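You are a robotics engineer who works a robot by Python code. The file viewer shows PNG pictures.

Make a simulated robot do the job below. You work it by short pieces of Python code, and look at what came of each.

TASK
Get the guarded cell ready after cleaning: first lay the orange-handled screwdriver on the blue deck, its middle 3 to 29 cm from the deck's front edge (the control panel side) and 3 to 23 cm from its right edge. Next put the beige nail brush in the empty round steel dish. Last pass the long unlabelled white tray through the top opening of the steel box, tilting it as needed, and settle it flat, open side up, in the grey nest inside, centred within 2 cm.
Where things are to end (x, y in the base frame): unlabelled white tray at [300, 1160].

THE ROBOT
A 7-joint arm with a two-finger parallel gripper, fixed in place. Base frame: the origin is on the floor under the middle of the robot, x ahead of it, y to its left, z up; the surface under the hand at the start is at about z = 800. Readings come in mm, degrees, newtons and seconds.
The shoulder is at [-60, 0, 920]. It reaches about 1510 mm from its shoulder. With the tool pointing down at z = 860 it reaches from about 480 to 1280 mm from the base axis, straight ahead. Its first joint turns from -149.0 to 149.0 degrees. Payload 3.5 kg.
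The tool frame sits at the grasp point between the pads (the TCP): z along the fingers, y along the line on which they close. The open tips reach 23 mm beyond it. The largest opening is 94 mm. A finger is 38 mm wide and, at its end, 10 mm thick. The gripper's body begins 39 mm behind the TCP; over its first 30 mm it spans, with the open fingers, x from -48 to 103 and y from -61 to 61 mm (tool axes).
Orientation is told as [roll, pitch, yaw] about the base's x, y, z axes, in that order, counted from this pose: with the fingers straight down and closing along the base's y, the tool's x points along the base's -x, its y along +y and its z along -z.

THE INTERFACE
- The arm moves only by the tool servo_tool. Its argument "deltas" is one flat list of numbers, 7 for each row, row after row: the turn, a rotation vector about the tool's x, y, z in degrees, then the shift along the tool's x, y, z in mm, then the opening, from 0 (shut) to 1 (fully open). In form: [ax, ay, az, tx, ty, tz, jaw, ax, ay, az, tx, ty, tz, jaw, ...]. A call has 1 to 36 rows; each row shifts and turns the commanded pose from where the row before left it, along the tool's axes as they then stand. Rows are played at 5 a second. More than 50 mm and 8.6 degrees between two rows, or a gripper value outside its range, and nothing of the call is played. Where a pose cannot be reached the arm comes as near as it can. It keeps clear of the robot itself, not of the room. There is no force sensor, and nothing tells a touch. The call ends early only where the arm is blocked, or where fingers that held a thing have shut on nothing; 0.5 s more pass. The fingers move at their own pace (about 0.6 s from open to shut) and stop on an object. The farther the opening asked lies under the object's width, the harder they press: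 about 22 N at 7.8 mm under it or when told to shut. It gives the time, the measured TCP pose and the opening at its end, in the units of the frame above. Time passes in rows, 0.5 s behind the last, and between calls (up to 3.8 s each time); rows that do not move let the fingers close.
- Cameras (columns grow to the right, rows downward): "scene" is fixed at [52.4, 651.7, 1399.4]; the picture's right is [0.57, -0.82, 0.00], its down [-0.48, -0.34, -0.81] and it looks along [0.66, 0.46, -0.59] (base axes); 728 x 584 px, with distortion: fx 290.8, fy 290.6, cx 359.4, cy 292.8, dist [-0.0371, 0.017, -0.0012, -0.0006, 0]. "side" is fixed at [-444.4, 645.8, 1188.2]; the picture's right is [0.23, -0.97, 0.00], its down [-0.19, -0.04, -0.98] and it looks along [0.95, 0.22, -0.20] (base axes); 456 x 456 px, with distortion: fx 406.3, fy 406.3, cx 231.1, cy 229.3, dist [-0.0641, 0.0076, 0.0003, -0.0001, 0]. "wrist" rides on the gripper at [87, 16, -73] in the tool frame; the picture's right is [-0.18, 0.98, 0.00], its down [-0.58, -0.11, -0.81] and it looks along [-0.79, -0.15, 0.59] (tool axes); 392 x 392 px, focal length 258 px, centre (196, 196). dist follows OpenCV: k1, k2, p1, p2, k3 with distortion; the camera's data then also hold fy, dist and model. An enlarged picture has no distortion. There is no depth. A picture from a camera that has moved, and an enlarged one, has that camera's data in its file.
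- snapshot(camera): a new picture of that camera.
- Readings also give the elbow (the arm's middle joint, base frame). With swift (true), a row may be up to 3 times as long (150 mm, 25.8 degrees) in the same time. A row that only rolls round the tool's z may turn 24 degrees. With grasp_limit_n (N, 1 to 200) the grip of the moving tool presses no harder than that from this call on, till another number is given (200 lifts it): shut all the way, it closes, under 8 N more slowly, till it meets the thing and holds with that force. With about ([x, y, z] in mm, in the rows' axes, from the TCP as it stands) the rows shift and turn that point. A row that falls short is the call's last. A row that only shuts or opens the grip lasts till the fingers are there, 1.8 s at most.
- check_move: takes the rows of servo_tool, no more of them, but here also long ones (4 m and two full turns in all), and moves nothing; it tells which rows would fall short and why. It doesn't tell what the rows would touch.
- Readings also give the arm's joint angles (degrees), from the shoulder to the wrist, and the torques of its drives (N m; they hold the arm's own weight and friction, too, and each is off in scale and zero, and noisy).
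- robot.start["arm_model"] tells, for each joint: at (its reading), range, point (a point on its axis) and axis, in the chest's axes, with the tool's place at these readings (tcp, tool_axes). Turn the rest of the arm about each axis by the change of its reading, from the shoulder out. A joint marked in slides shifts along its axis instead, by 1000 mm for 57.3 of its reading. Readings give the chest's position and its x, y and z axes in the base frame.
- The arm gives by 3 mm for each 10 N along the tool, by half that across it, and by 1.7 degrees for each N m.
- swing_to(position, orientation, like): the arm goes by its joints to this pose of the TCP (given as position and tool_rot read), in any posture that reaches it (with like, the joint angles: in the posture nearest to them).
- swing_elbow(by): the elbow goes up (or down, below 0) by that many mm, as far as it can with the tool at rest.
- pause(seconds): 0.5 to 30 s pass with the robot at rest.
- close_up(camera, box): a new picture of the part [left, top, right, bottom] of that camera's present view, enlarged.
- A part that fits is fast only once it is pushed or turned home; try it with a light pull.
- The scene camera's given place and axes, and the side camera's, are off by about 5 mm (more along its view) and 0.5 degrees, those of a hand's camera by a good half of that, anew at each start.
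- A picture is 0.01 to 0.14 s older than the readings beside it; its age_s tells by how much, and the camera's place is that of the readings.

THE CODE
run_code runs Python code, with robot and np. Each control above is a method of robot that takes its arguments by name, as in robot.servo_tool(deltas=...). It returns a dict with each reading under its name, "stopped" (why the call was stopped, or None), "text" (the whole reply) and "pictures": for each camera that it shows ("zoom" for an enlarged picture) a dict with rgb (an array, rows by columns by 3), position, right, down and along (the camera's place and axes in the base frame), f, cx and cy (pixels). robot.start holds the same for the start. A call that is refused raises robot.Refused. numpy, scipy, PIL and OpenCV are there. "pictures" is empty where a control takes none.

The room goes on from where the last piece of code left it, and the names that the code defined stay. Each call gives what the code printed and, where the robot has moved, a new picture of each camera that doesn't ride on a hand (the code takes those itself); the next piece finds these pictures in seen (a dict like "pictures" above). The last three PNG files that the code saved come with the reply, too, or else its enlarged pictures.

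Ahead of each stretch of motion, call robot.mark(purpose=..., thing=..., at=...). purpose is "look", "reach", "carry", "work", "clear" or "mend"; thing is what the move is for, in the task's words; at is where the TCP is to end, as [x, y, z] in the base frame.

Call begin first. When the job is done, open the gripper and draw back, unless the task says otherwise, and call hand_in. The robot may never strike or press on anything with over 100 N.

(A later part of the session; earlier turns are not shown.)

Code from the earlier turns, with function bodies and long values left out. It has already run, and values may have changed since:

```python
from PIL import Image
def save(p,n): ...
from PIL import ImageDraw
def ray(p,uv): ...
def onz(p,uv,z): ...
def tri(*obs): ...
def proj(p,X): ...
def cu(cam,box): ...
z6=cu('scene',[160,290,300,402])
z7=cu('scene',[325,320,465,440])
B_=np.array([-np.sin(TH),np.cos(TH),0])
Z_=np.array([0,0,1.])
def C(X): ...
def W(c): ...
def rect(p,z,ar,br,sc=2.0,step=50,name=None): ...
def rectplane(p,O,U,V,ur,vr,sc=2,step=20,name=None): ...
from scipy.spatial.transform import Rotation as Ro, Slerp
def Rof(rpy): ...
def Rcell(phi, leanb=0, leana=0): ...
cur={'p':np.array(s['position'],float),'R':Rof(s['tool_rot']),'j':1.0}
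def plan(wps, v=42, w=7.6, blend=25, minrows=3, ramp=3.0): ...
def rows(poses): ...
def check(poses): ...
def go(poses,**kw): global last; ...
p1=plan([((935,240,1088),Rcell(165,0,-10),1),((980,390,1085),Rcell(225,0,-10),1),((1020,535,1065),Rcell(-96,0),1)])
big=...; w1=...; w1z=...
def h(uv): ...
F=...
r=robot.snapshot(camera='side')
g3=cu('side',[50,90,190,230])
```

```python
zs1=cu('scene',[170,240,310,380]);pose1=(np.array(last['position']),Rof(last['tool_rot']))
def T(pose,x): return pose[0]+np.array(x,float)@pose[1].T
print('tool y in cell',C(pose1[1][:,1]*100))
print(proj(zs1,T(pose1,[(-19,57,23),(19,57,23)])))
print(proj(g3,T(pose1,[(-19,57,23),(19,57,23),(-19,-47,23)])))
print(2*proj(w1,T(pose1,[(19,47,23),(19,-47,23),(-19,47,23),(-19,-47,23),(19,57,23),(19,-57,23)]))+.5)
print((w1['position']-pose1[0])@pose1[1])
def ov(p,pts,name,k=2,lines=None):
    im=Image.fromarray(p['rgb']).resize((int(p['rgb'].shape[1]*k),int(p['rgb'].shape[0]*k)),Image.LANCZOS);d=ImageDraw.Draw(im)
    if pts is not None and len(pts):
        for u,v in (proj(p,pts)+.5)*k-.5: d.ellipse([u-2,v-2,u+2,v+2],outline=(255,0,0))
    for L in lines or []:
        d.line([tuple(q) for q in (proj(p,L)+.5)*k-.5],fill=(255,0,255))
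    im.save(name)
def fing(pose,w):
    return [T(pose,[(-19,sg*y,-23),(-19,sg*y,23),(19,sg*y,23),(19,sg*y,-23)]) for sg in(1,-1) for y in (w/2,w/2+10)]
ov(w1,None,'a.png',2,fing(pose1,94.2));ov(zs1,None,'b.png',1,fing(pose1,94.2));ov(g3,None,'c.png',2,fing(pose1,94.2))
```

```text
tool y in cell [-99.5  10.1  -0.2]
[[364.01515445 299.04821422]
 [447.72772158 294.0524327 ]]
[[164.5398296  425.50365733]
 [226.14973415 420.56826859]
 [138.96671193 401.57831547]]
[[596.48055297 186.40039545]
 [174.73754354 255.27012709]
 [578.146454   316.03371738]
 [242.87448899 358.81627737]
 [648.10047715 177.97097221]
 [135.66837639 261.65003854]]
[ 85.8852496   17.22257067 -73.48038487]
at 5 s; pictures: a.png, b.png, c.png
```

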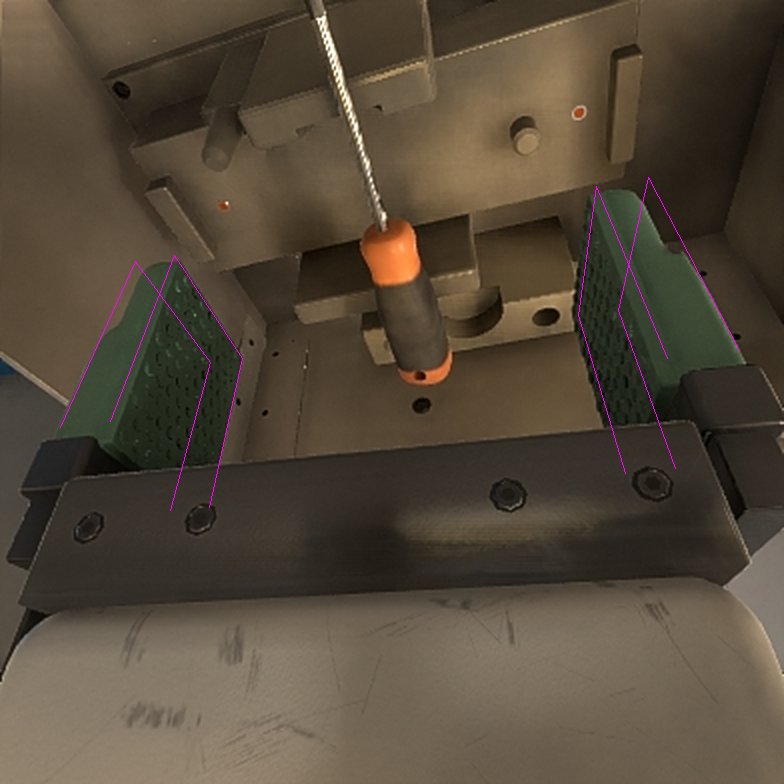

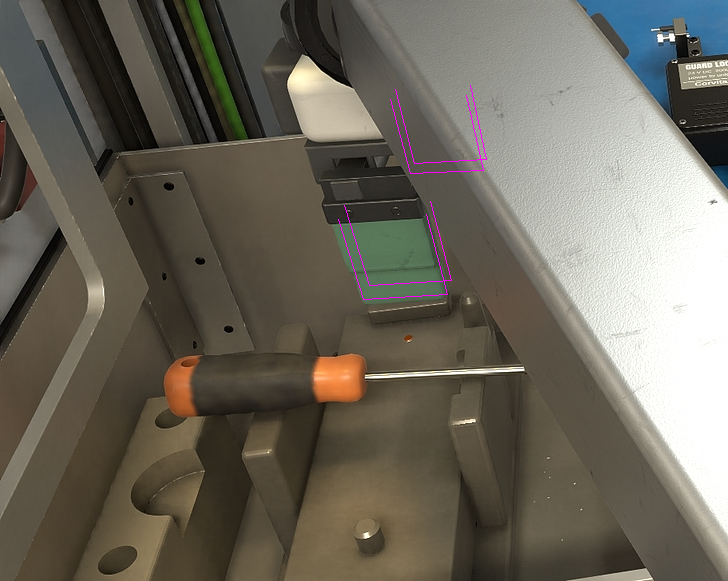

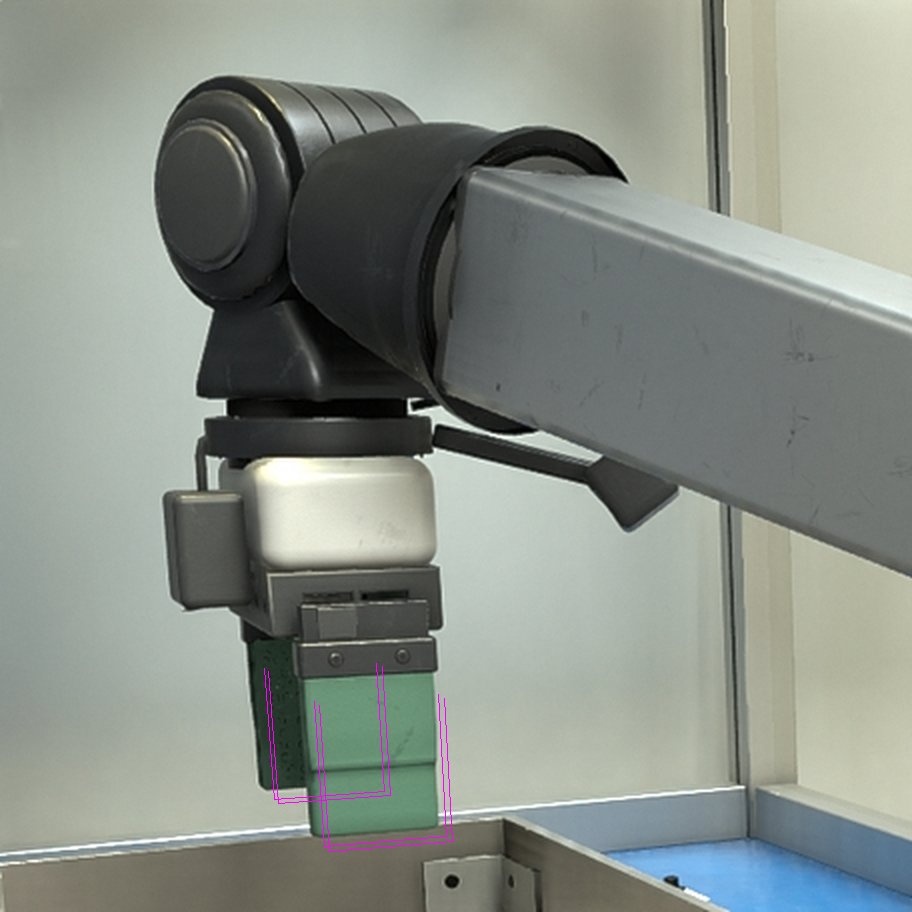

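```python
def rebase():
    cur['p']=np.array(last['position'],float);cur['R']=Rof(last['tool_rot'])
def pose(): return (np.array(last['position'],float),Rof(last['tool_rot']))
def do(poses,**kw):
    r=check(poses)
    if 'every row' in r['text']: 
        r=go(poses,**kw);rebase();return r
    raise Exception('not in reach')
rebase()
Rg=Rcell(-92.4,-6)
do(plan([((1043.5,609,1000),Rg,0.58),((1043.5,614,945),Rg,0.55)],v=30,blend=15))
w2=robot.snapshot(camera='wrist')['pictures']['wrist'];pose2=pose()
w2z=cu('wrist',[70,20,320,230])
big(w2,'a.png');zs2=cu('scene',[160,270,280,380]);save(zs2,'b.png')
```

```text
9 rows: every row is in reach
t 7.7 stopped None cell [1042.3  614.   943.7] err [-1.2 -0.  -1.3] roterr [ 0.   0.1 -0.2] w 50.6 
 j [-72.9, 99.3, 22.3, 17.3, 5.5, -96.5, -59.8] tq [-2.67, 45.95, 5.23, 7.88, 0.1, 0.21, 0.2]
at 8 s; pictures: scene, side, a.png, b.png
```

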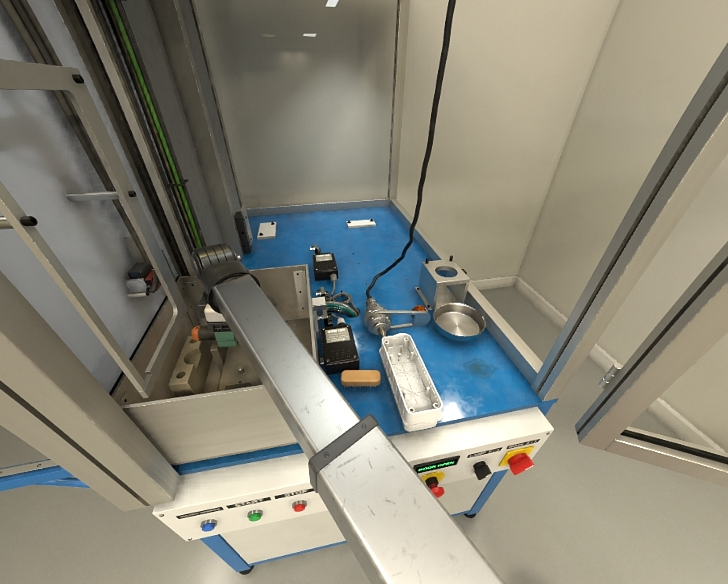

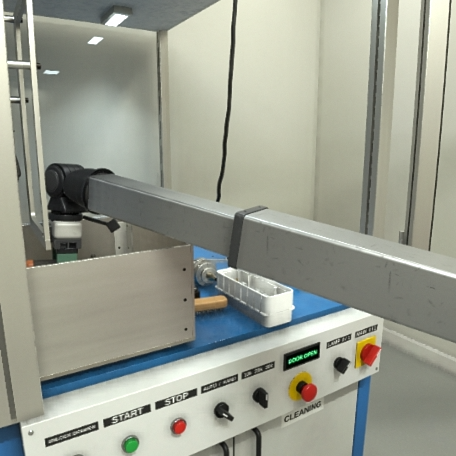

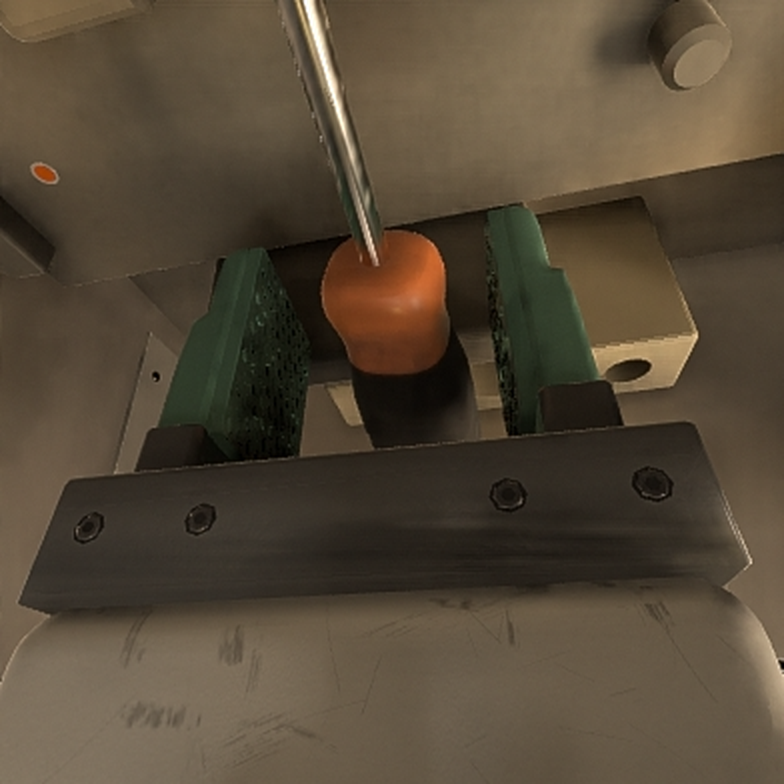

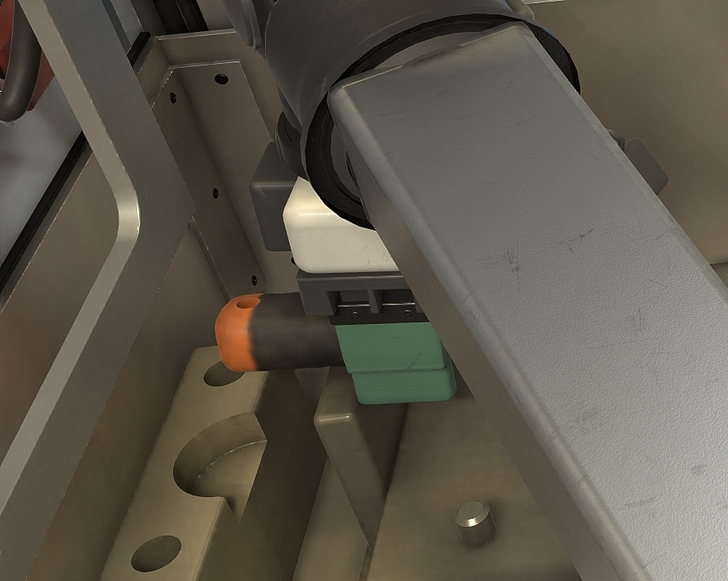

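```python
def jaw(j,**kw):
    r=go([(cur['p'],cur['R'],j)],**kw);rebase();return r
jaw(0.0)
w3=robot.snapshot(camera='wrist')['pictures']['wrist'];big(w3,'a.png')
print('dot far',C(tri((w1z,h((131,323))),(w2,h((45,173))))[0]),'pin',C(tri((w1z,h((605,227))),(w2,h((699,62))))[0]))
X,e=tri((z6,(471.5,163.5)),(w1z,h((131,323))),(w2,h((45,173))));print(C(X),e)
X,e=tri((z6,(420,398)),(w1z,h((605,227))),(w2,h((699,62))));print(C(X),e)
zd=cu('scene',[410,280,550,420]);save(zd,'b.png')
```

```text
t 8.7 stopped None cell [1042.3  614.   943.3] err [ 0.   0.  -0.4] roterr [-0.3  0.2  0. ] w 30.6 
 j [-73.0, 99.2, 22.3, 17.3, 5.4, -96.6, -59.7] tq [-2.24, 47.01, 5.36, 7.44, 0.13, 0.26, 0.12]
dot far [1142.   594.6  872.7] pin [970.  593.5 895.9]
[1141.1  593.5  873.5] [1.1, 0.5, 1.4]
[968.5 595.  890.9] [2.7, 1.3, 1.9]
at 9 s; pictures: scene, side, a.png, b.png
```

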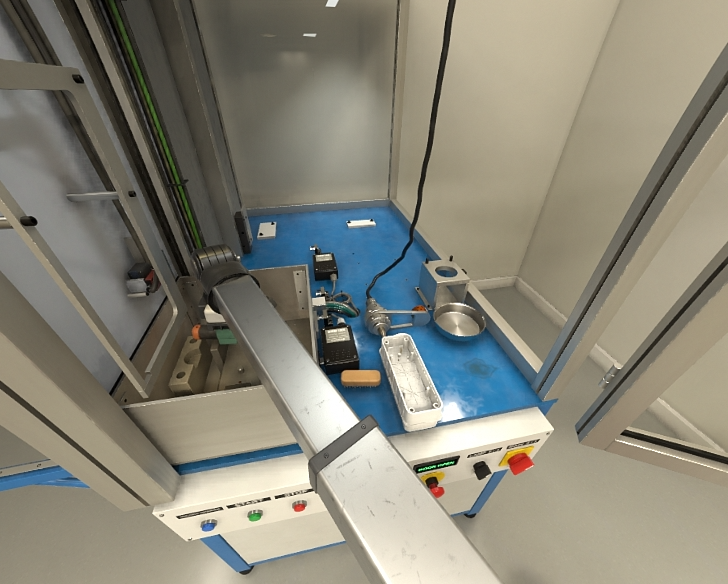

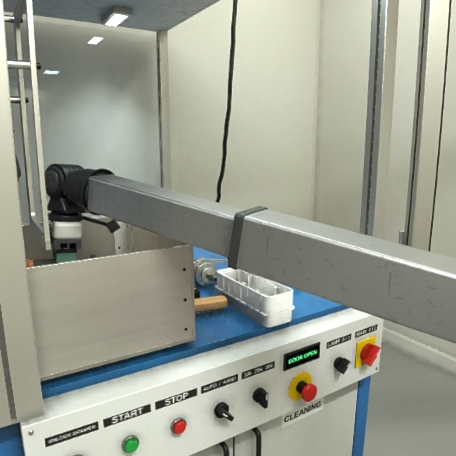

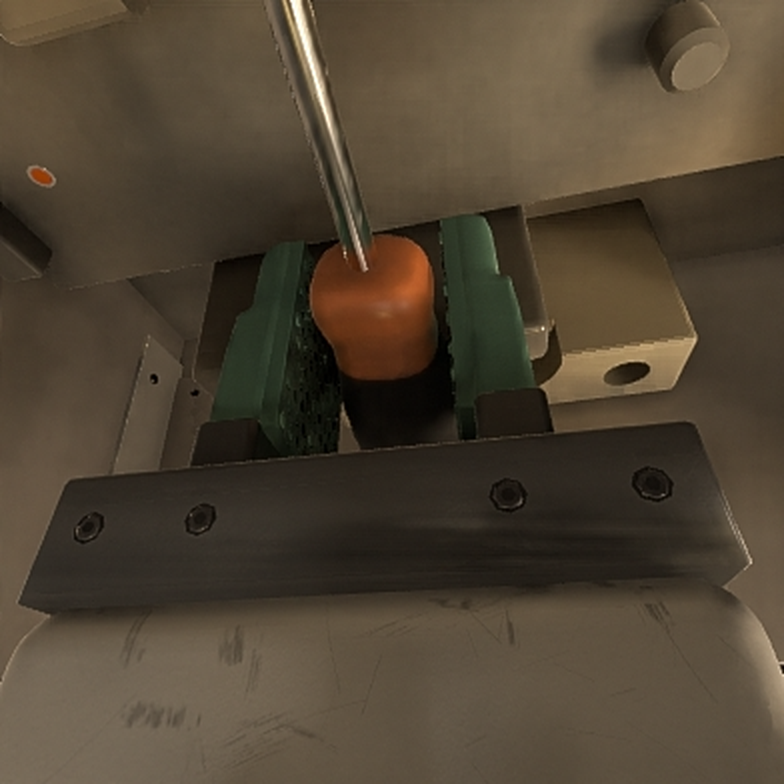

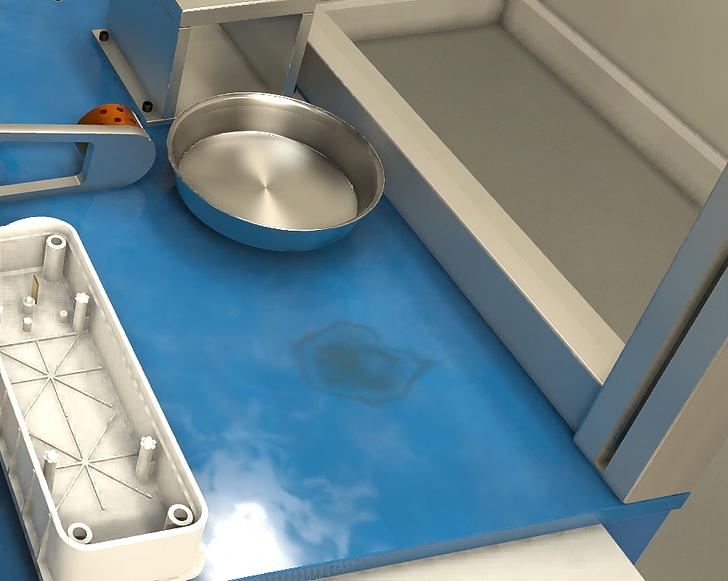

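```python
pose3=pose()
robot.mark(purpose='carry',thing='orange-handled screwdriver',at=W([972,55,824]).tolist())
do(plan([((1042.5,612,975),Rg,0),((1040,570,1068),Rcell(-92.4,-3),0)],v=32,blend=15))
w4=robot.snapshot(camera='wrist')['pictures']['wrist'];big(w4,'a.png');pose4=pose()
w4z=cu('wrist',[40,0,340,200]);big(w4z,'b.png')
```

```text
8 rows: every row is in reach
t 10.8 stopped None cell [1038.7  569.4 1069.2] err [-1.3 -0.6  1.2] roterr [ 0.6 -0.2 -0.2] w 30.6 
 j [-71.4, 105.1, 22.4, 17.5, 3.2, -103.2, -61.2] tq [-2.12, 46.3, 8.87, 10.24, 0.16, 0.3, 0.1]
at 11 s; pictures: scene, side, a.png, b.png
```

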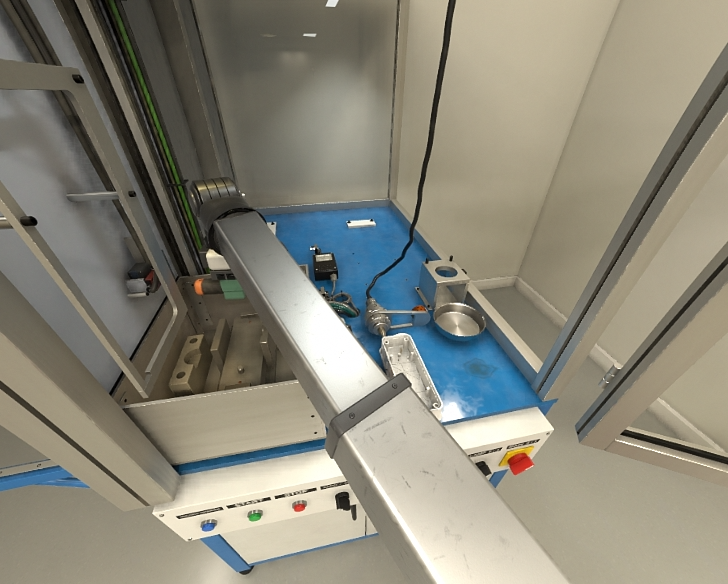

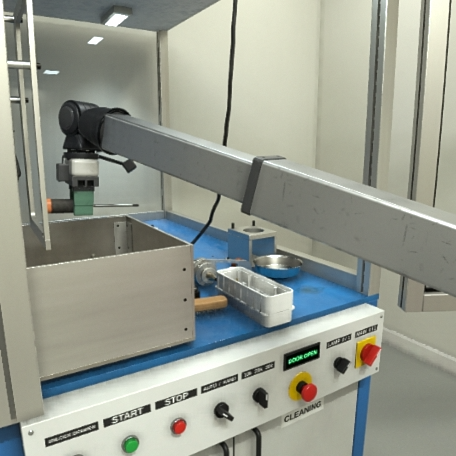

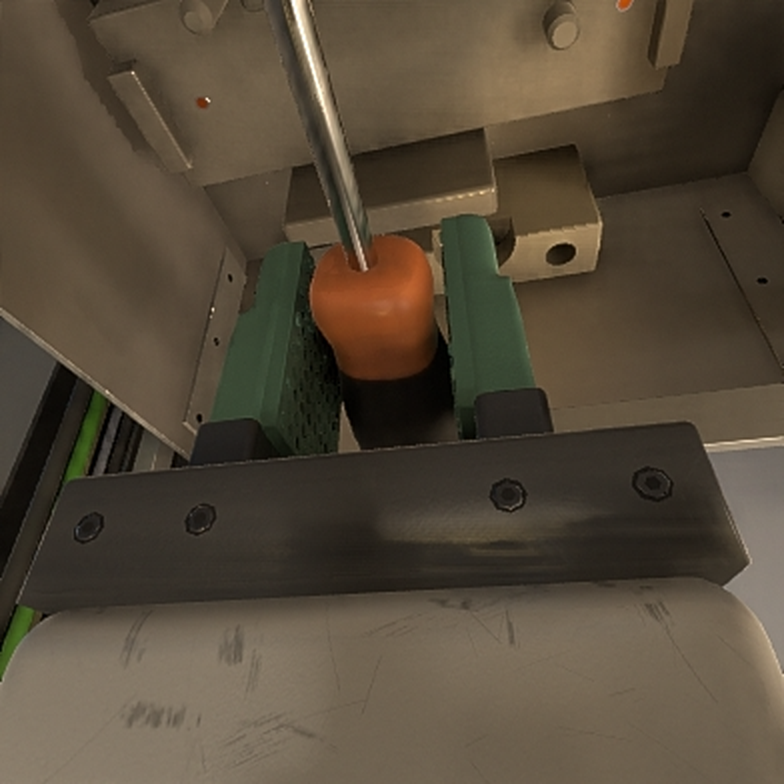

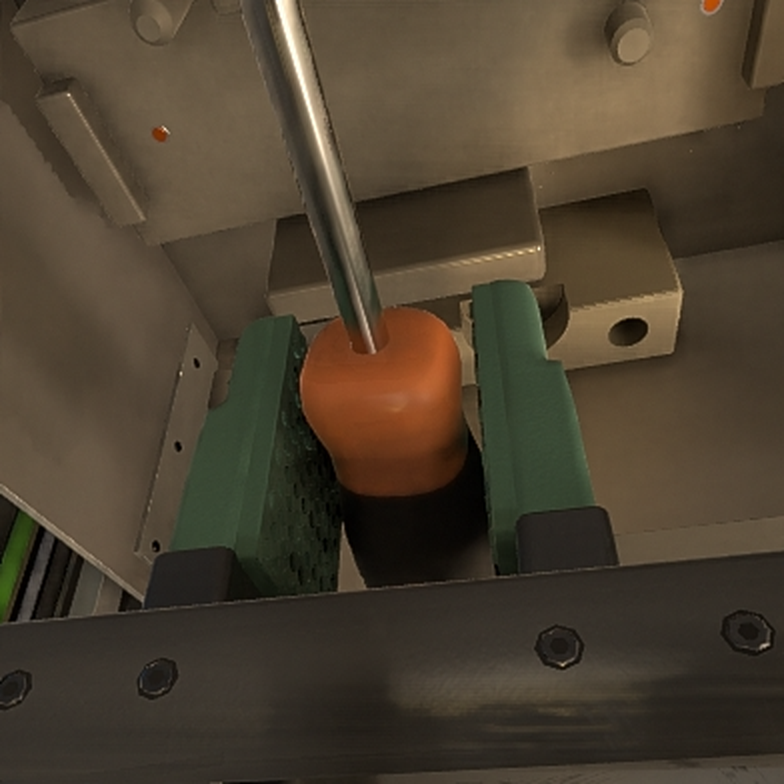

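```python
g4=cu('side',[40,150,150,240])
rectplane(g4,pose4[0],pose4[1][:,0],-pose4[1][:,2],(-110,140),(-50,100),3.2,step=10,name='c.png')
Rp=Rcell(-93,-3.5)
do(plan([((995,300,1072),Rp,0),((972,58,950),Rp,0),((972,55,862),Rp,0)],v=44,blend=30))
w5=robot.snapshot(camera='wrist')['pictures']['wrist'];big(w5,'a.png');pose5=pose()
zn=cu('scene',[180,295,300,395]);save(zn,'b.png')
```

```text
18 rows: every row is in reach
t 15.4 stopped None cell [976.5  52.8 862.7] err [ 4.5 -2.2  0.7] roterr [-0.5 -0.2  0.5] w 30.6 
 j [-46.0, 96.5, 15.9, 11.7, 3.2, -96.3, -87.1] tq [-2.29, 39.28, 3.24, 5.73, -0.02, 0.26, 0.14]
at 15 s; pictures: scene, side, c.png, a.png, b.png
```

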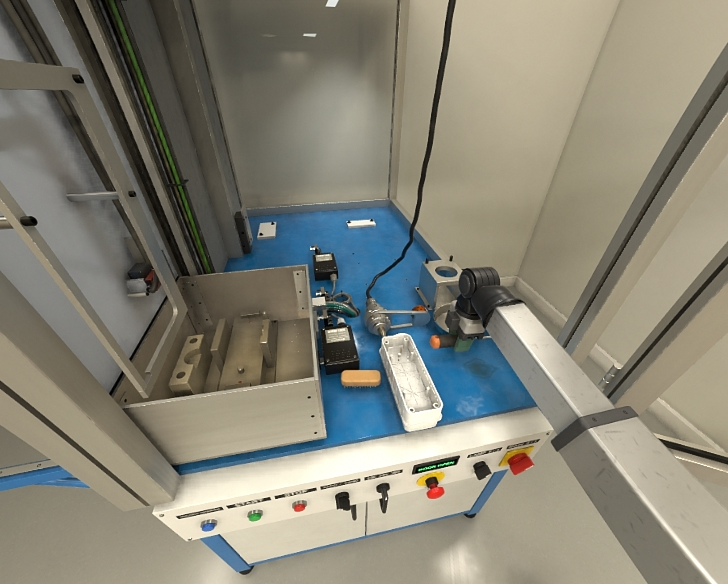

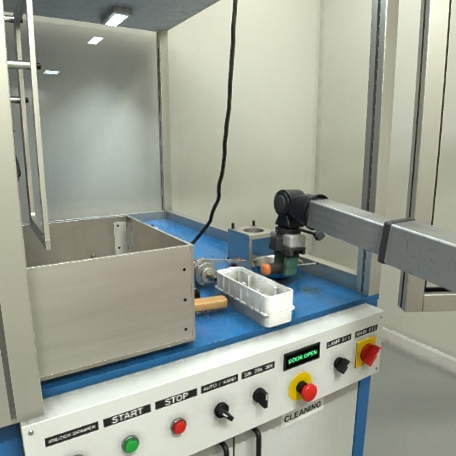

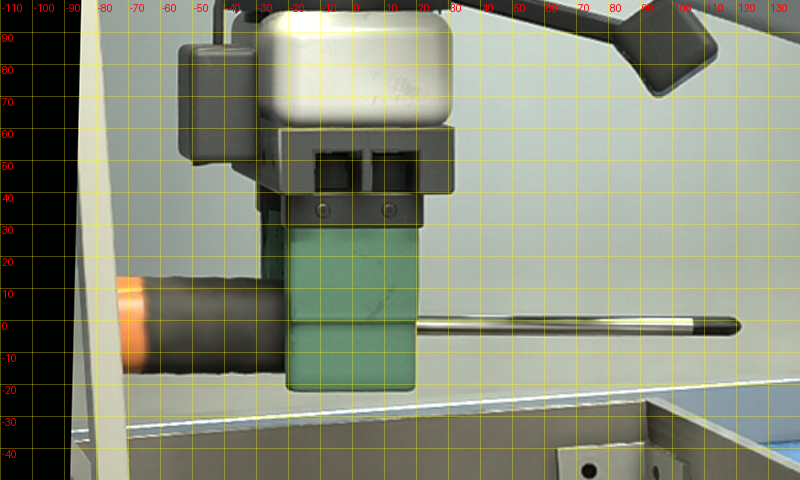

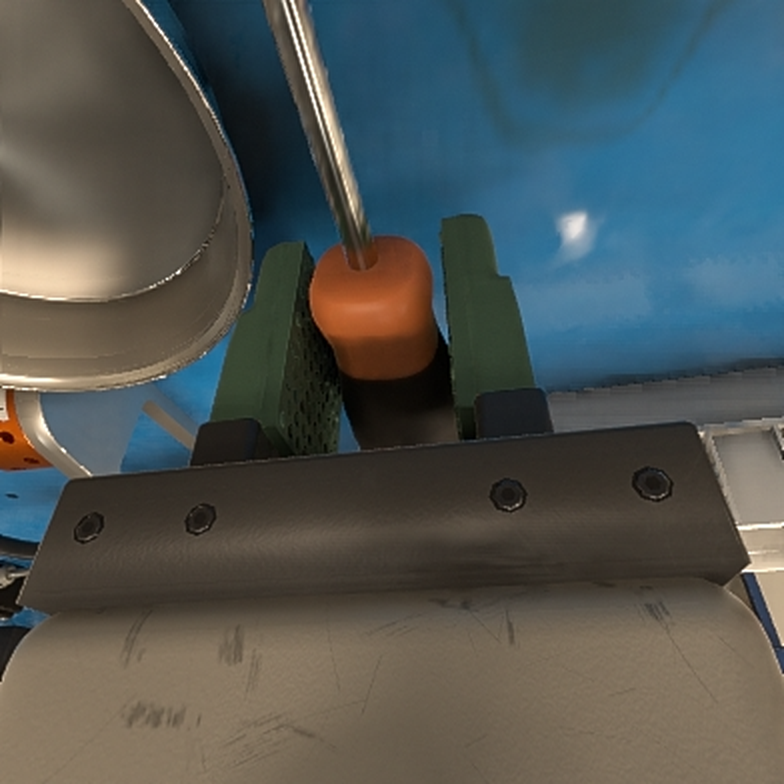

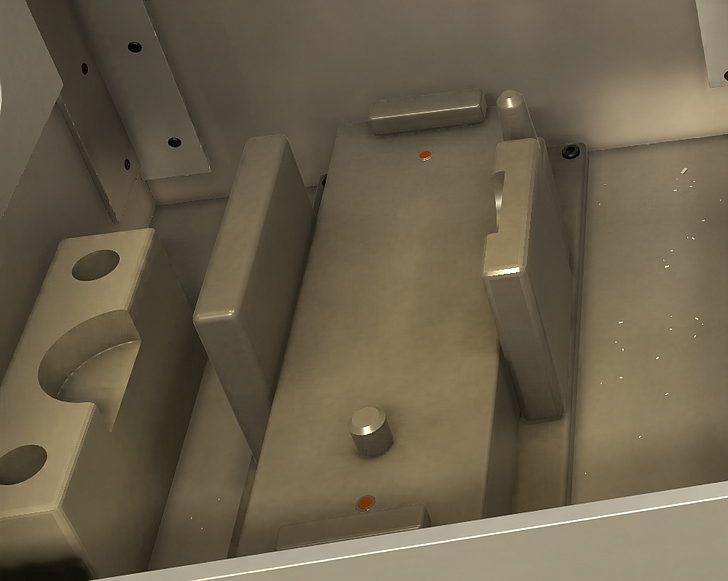

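```python
from scipy.optimize import least_squares
for a,b in [((292,347),(500,137)),((303,384),(625,140))]:
    X,e=tri((zd,a),(w5,h(b)));print('stain',C(X),e)
rim=[(zd,q) for q in [(167,143),(181,111),(250,92),(320,106),(370,144),(384,182),(365,218),(300,232),(220,215),(180,177)]]+[(w5,h(q)) for q in [(154,0),(215,105),(252,230),(240,315),(170,374),(70,391),(0,388)]]
def res(x): return [np.linalg.norm(onz(p,q,x[2])[:2]-W([x[0],x[1],0])[:2])-x[3] for p,q in rim]
f=least_squares(res,[1085,0,835,72]);print('dish',f.x.round(1),np.round(f.fun,1))
print('dish centre',C(onz(zd,(266,187),802)))
i1=rect(w5,800,(860,1040),(-20,160),3,20);i2=rect(zd,800,(860,1040),(-20,160),3,20)
Image.fromarray(np.hstack([np.array(i1),np.array(i2)])).save('a.png')
```

```text
stain [944.6  48.9 800.1] [1.0, 1.0]
stain [913.5  56.8 802.7] [2.3, 2.3]
dish [1075.8    3.6  839.9   76.7] [-0.7  1.6  1.6  2.7 -1.5 -3.7 -2.8 -3.6  1.3 -2.   3.2  3.   2.4  2.3
  0.4 -2.  -2.4]
dish centre [1087.    -2.7  802. ]
at 15 s; pictures: a.png
```

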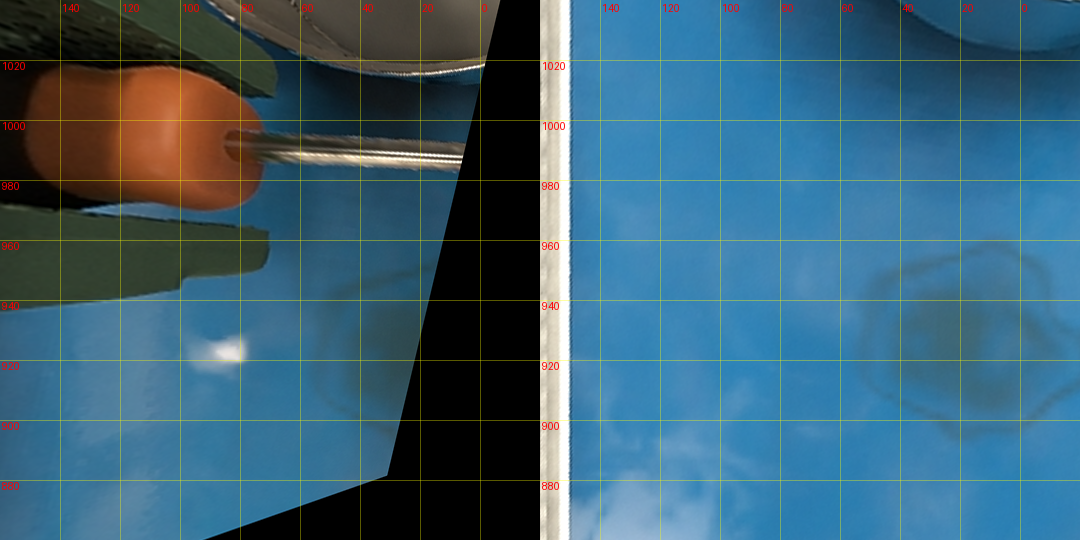

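```python
def rebase(k=0.4):
    cur['p']=cur['p']+0.7*(np.array(last['position'],float)-cur['p'])
    d=Ro.from_matrix(Rof(last['tool_rot'])@cur['R'].T).as_rotvec()
    cur['R']=Ro.from_rotvec(k*d).as_matrix()@cur['R']
Rp=Rcell(-93,-1)
ps=plan([((959,57,842),Rp,0),((958,57,824.5),Rp,0)],v=14,blend=8,ramp=2)
do(ps)
robot.mark(purpose='clear',thing='orange-handled screwdriver',at=W([958,60,900]).tolist())
jaw(0.5)
w6=robot.snapshot(camera='wrist')['pictures']['wrist'];big(w6,'a.png');pose6=pose()
for z in (830,835,840,845): print(z,[C(onz(z7,uv,z)) for uv in [(105,265),(293,262),(200,239),(200,290)]])
zb=cu('scene',[330,350,400,406]);save(zb,'b.png');zb2=cu('side',[180,270,256,330]);big(zb2,'c.png')
```

```text
6 rows: every row is in reach
t 17.1 stopped None cell [957.4  58.5 823.7] err [-0.6  1.5 -0.8] roterr [ 0.2 -0.2 -0. ] w 30.6 
 j [-46.6, 94.5, 15.3, 11.1, 1.3, -94.1, -86.2] tq [-2.26, 38.95, 2.25, 4.9, 0.03, 0.23, 0.11]
t 17.7 stopped None cell [956.7  58.3 824.4] err [-0.8  0.2  0.5] roterr [ 0.1 -0.1 -0. ] w 47.5 
 j [-46.6, 94.5, 15.3, 11.1, 1.2, -94.2, -86.2] tq [-2.3, 38.02, 1.97, 5.13, 0.05, 0.23, 0.14]
830 [array([950.8, 371.6, 830. ]), array([934.3, 278.4, 830. ]), array([957.5, 321.5, 830. ]), array([926.8, 327.7, 830. ])]
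835 [array([946.9, 372. , 835. ]), array([930.5, 279.6, 835. ]), array([953.5, 322.3, 835. ]), array([923.1, 328.5, 835. ])]
840 [array([943. , 372.4, 840. ]), array([926.8, 280.8, 840. ]), array([949.6, 323.1, 840. ]), array([919.4, 329.2, 840. ])]
845 [array([939.1, 372.7, 845. ]), array([923., 282., 845.]), array([945.6, 324. , 845. ]), array([915.7, 330. , 845. ])]
at 18 s; pictures: scene, side, a.png, b.png, c.png
```

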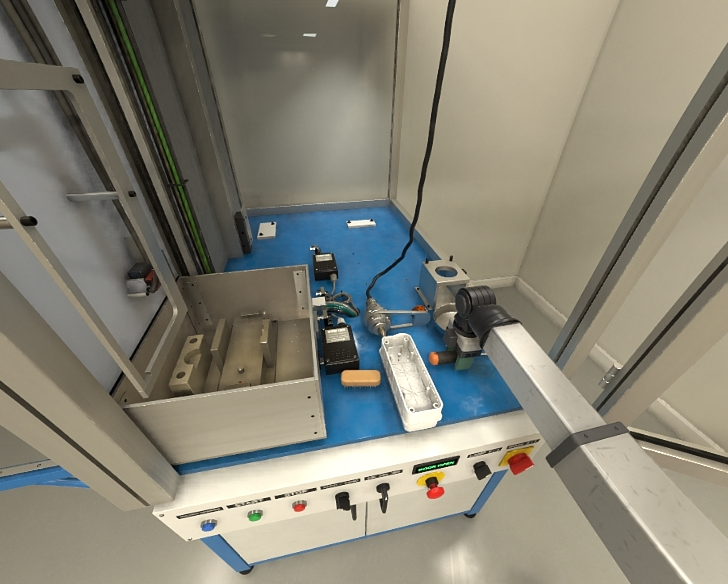

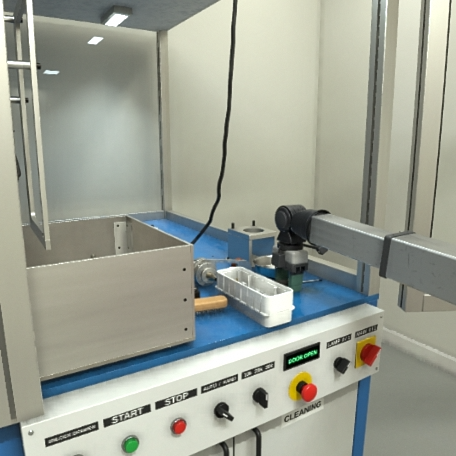

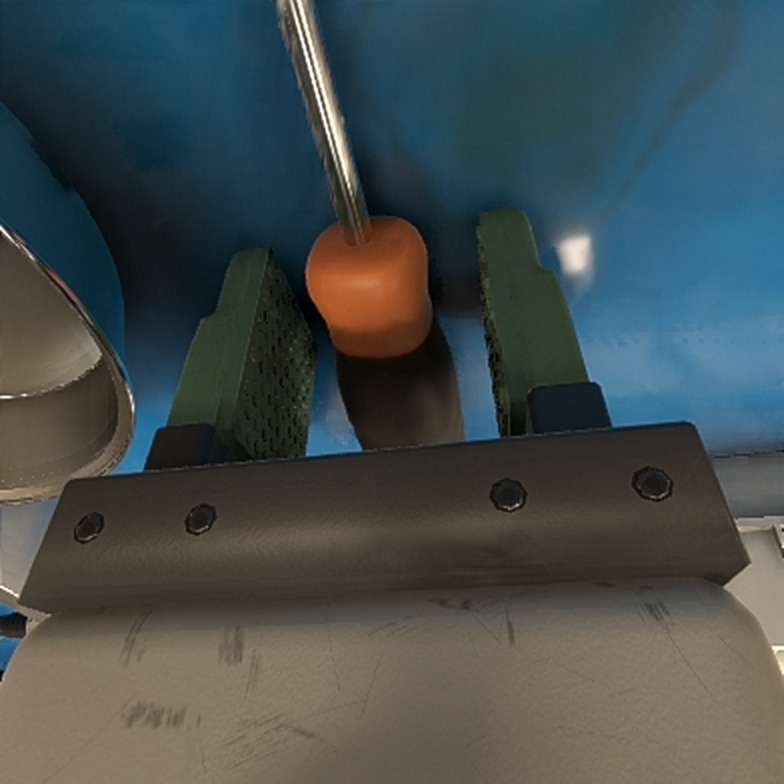

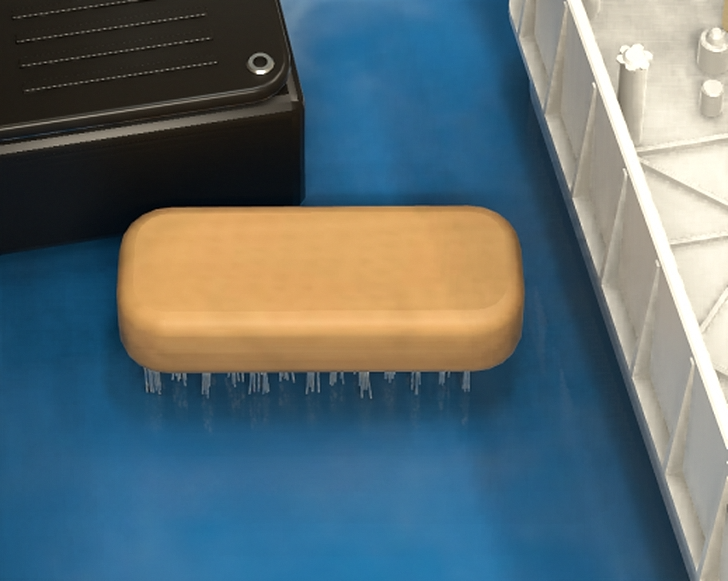

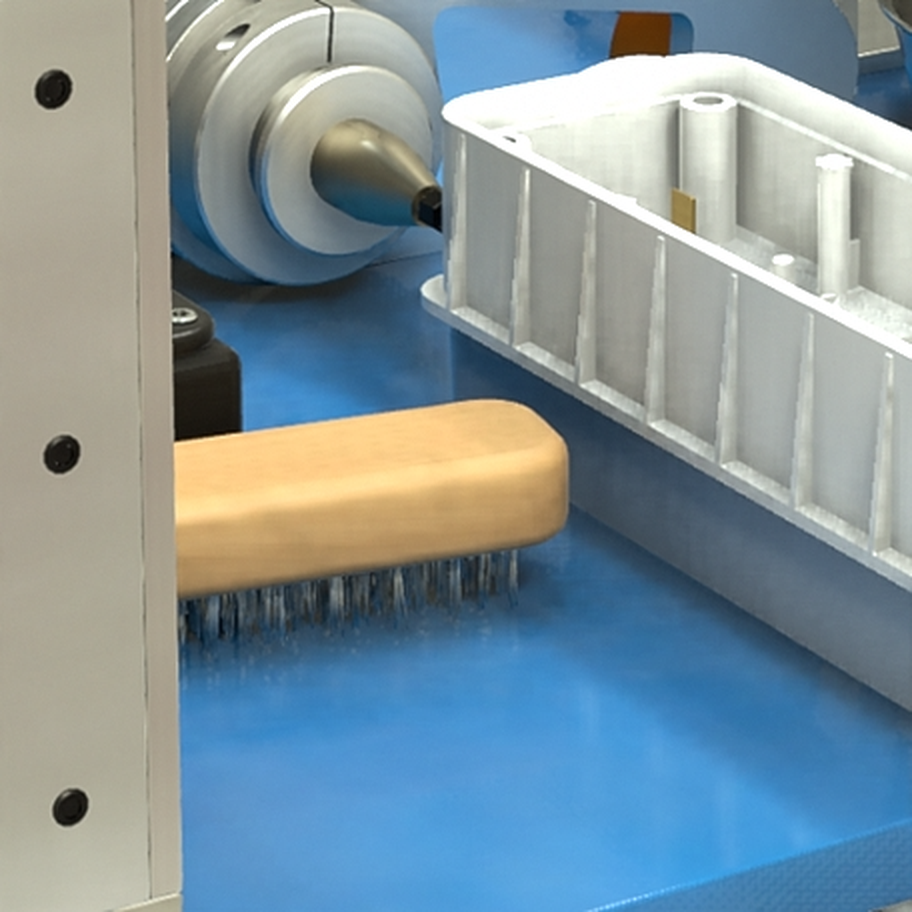

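```python
robot.mark(purpose='reach',thing='beige nail brush',at=W([941,324.5,833]).tolist())
do(plan([((956,60,900),Rcell(-94,0),0.5),((940,140,960),Rcell(-97,0),0.53)],v=38,blend=25))
w7=robot.snapshot(camera='wrist')['pictures']['wrist'];big(w7,'a.png');pose7=pose()
w7a=cu('wrist',[0,20,200,220]);w7b=cu('wrist',[192,0,392,200]);big(w7a,'b.png');big(w7b,'c.png')
```

```text
8 rows: every row is in reach
t 19.7 stopped None cell [940.8 138.7 960.3] err [ 0.8 -1.3  0.3] roterr [ 0.2 -0.3 -0.2] w 50.2 
 j [-51.5, 102.3, 15.4, 11.4, 0.2, -102.0, -77.3] tq [-1.91, 37.16, 6.96, 9.2, 0.13, 0.13, 0.18]
at 20 s; pictures: scene, side, a.png, b.png, c.png
```

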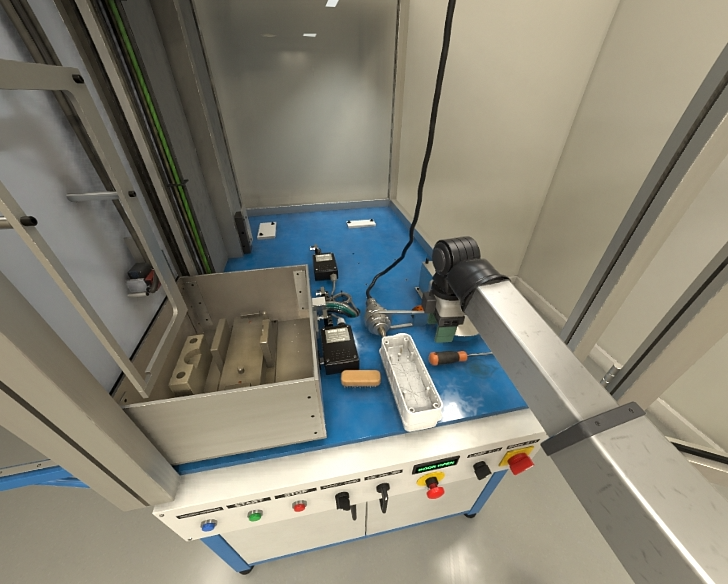

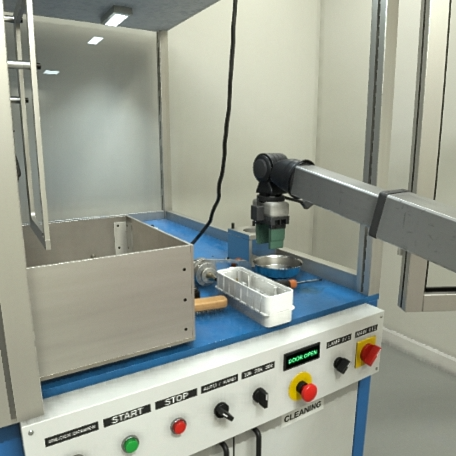

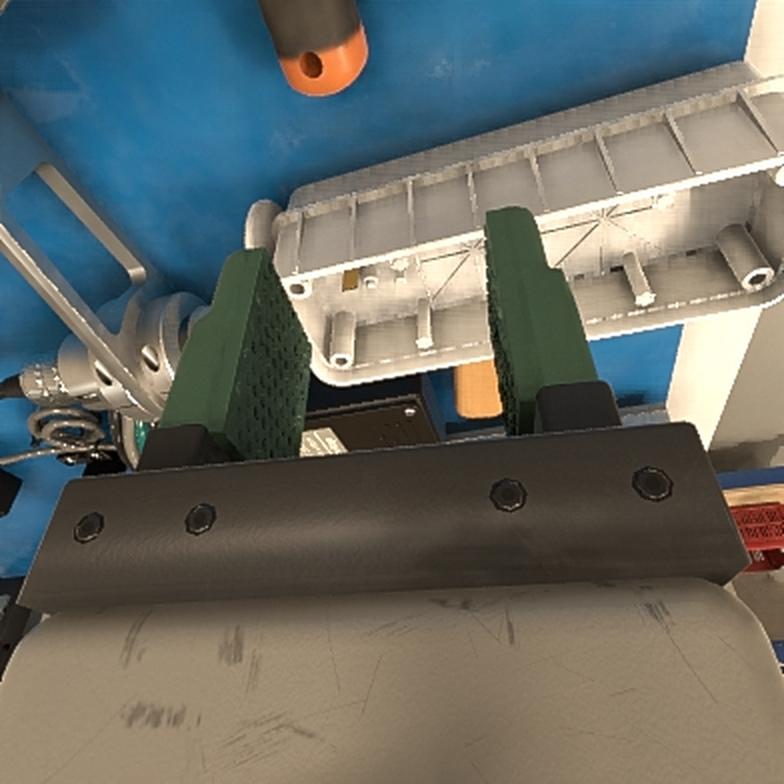

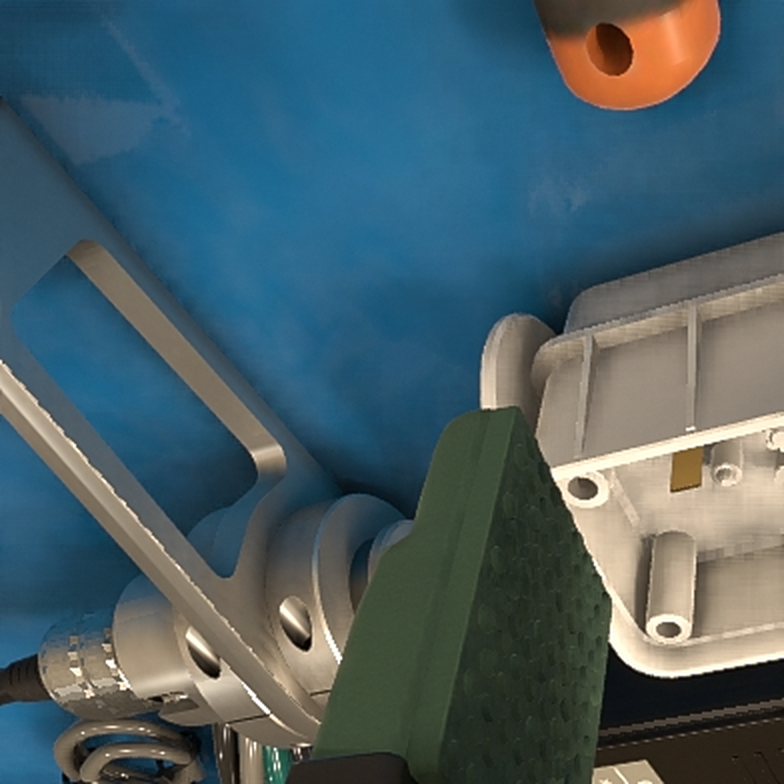

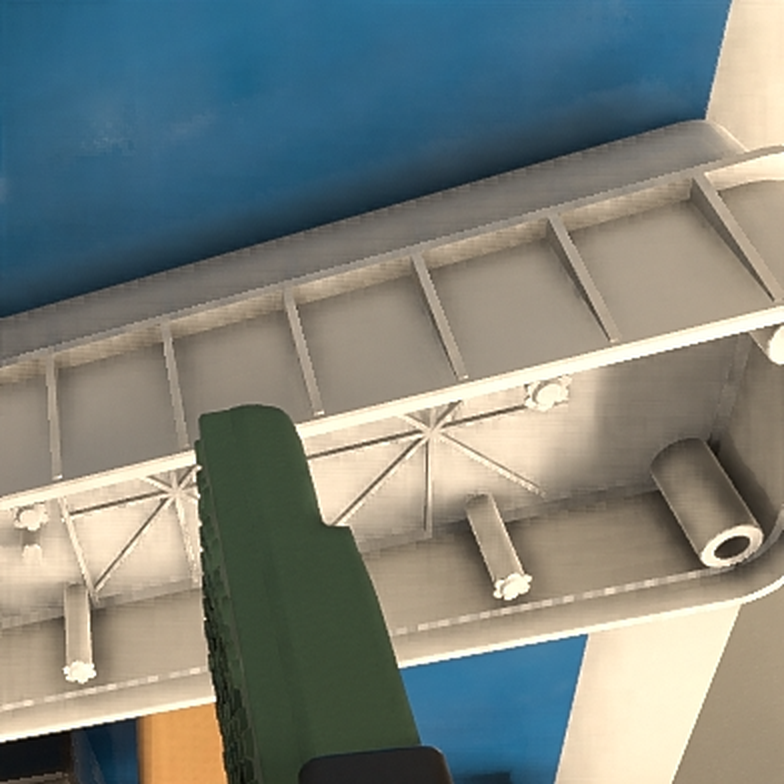

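```python
TF={'post BR':((z7,(414,92)),(w7a,h((584,488)))),'post BL':((z7,(320,105)),(w7a,h((667,628)))),'post FL':((z7,(442,432)),(w7b,h((731,546)))),
'pin BR':((z7,(444,157)),(w7b,h((29,517)))),'pin BL':((z7,(345,169)),(w7b,h((79,672)))),'pin FR':((z7,(521,326)),(w7b,h((547,394)))),'pin FL':((z7,(408,342)),(w7b,h((512,586)))),
'star F':((z7,(447,349)),(w7b,h((431,431)))),'star B':((z7,(408,249)),(w7b,h((176,492)))),'lock screw':((z7,(171,173)),(w7,h((410,412))))}
for k,o in TF.items():
    X,e=tri(*o);print(k,C(X),e)
for z in (826,831,836): print(z,'brush back edge/left end',[C(onz(w7,h(q),z)) for q in [(457,370),(459,408),(480,418)]],[C(onz(zb,q,z)) for q in [(170,208),(480,207),(120,270),(522,270)]])
i1=rect(w7,876,(780,1050),(160,290),3.2,10);i2=rect(z7,876,(780,1050),(160,290),3.2,10)
Image.fromarray(np.hstack([np.array(i1),np.array(i2)])).save('a.png')
zt=cu('scene',[370,322,430,370]);save(zt,'b.png')
```

```text
post BR [1002.8  194.5  864.7] [1.1, 1.1]
post BL [1004.   246.6  864.2] [0.9, 0.9]
post FL [810.6 247.3 865.4] [0.1, 0.1]
pin BR [955.7 194.2 864.9] [0.9, 0.9]
pin BL [958.3 246.1 864.5] [0.7, 0.7]
pin FR [853.  194.7 865.6] [0.2, 0.2]
pin FL [855.4 247.  864.6] [0.4, 0.4]
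star F [866.9 221.2 836. ] [0.5, 0.5]
star B [925.9 220.8 835.8] [0.5, 0.5]
lock screw [989.8 330.4 845.5] [0.4, 0.4]
826 brush back edge/left end [array([954.3, 320. , 826. ]), array([962.1, 363.7, 826. ]), array([949.9, 381.4, 826. ])] [array([967.4, 357.1, 826. ]), array([953.3, 284.1, 826. ]), array([951.8, 371.5, 826. ]), array([933.5, 278.8, 826. ])]
831 brush back edge/left end [array([953.3, 313.7, 831. ]), array([960.9, 356.4, 831. ]), array([949.1, 373.6, 831. ])] [array([963.4, 357.6, 831. ]), array([949.4, 285.2, 831. ]), array([947.9, 371.9, 831. ]), array([929.8, 280. , 831. ])]
836 brush back edge/left end [array([952.3, 307.4, 836. ]), array([959.7, 349. , 836. ]), array([948.2, 365.8, 836. ])] [array([959.4, 358.1, 836. ]), array([945.5, 286.4, 836. ]), array([944. , 372.3, 836. ]), array([926.1, 281.2, 836. ])]
at 20 s; pictures: a.png, b.png
```

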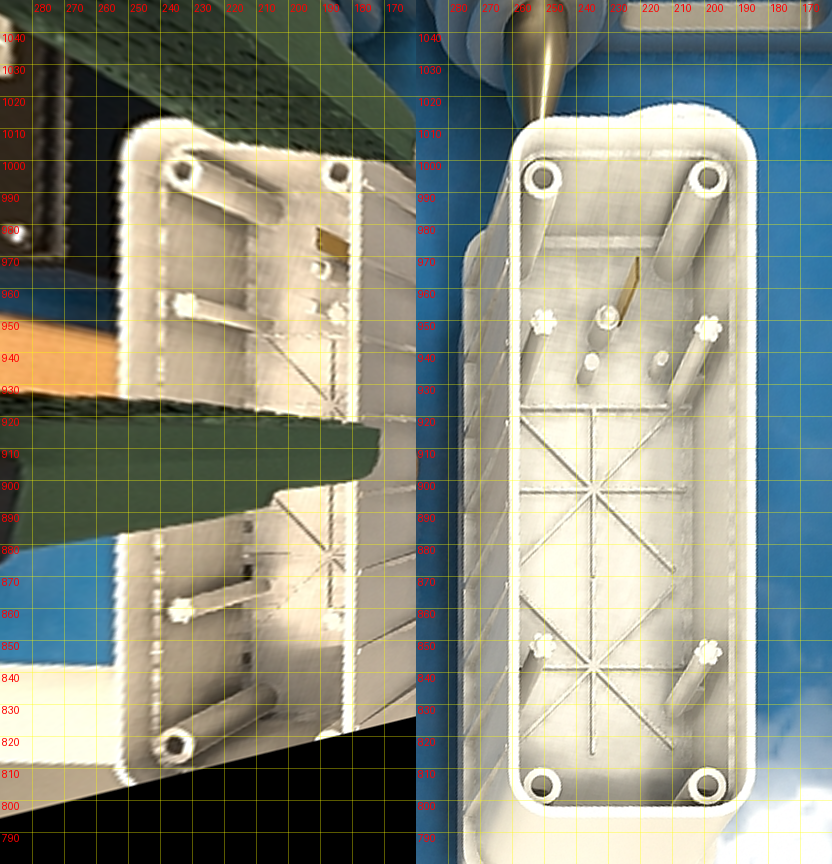

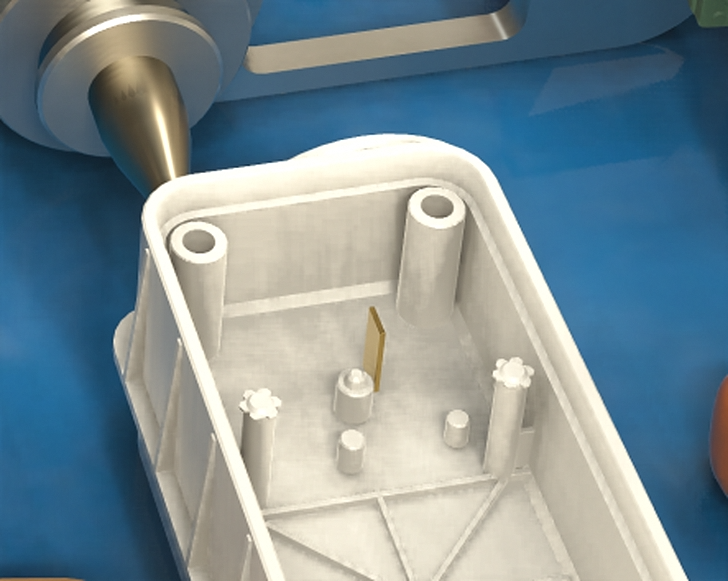

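```python
Rb=Rcell(-100.5,0)
do(plan([((939.5,322,935),Rb,0.53),((939.5,325,870),Rb,0.53),((939.5,325,833),Rb,0.53)],v=36,blend=22,ramp=3.5))
w8=robot.snapshot(camera='wrist')['pictures']['wrist'];big(w8,'a.png');pose8=pose()
big(cu('side',[165,220,285,340]),'b.png')
```

```text
12 rows: every row is in reach
t 23.0 stopped stopped in row 12: the arm was blocked; the commanded pose is now the measured one cell [939.9 326.9 867.2] err [ 0.4  1.9 34.2] roterr [ 0.7 -2.3 -0.2] w 50.0 
 j [-62.0, 96.8, 15.6, 11.9, 0.0, -94.3, -63.4] tq [-2.11, 34.78, 4.63, 7.24, 0.12, 0.31, 0.09]
t: 23.0
position: [417.7, 903.2, 867.2]
tool_rot: [-2.1, -1.1, 125.3]
width: 50.0
joint angles: [-62.0, 96.8, 15.6, 11.9, 0.0, -94.3, -63.4]
joint torques: [-2.11, 34.78, 4.63, 7.24, 0.12, 0.31, 0.09]
elbow: [369.7, 811.0, 1029.7]
joints allow a turn about the tool's z of: [230.0, -100.0]
chest position: [-60.5, 0.7, 919.3]
chest axes: [[1.0, 0.0, 0.0005], [0.0, 1.0, -0.0013], [-0.0005, 0.0013, 1.0]]
stopped in row 12: the arm was blocked; the commanded pose is now the measured one
at 23 s; pictures: scene, side, a.png, b.png
```

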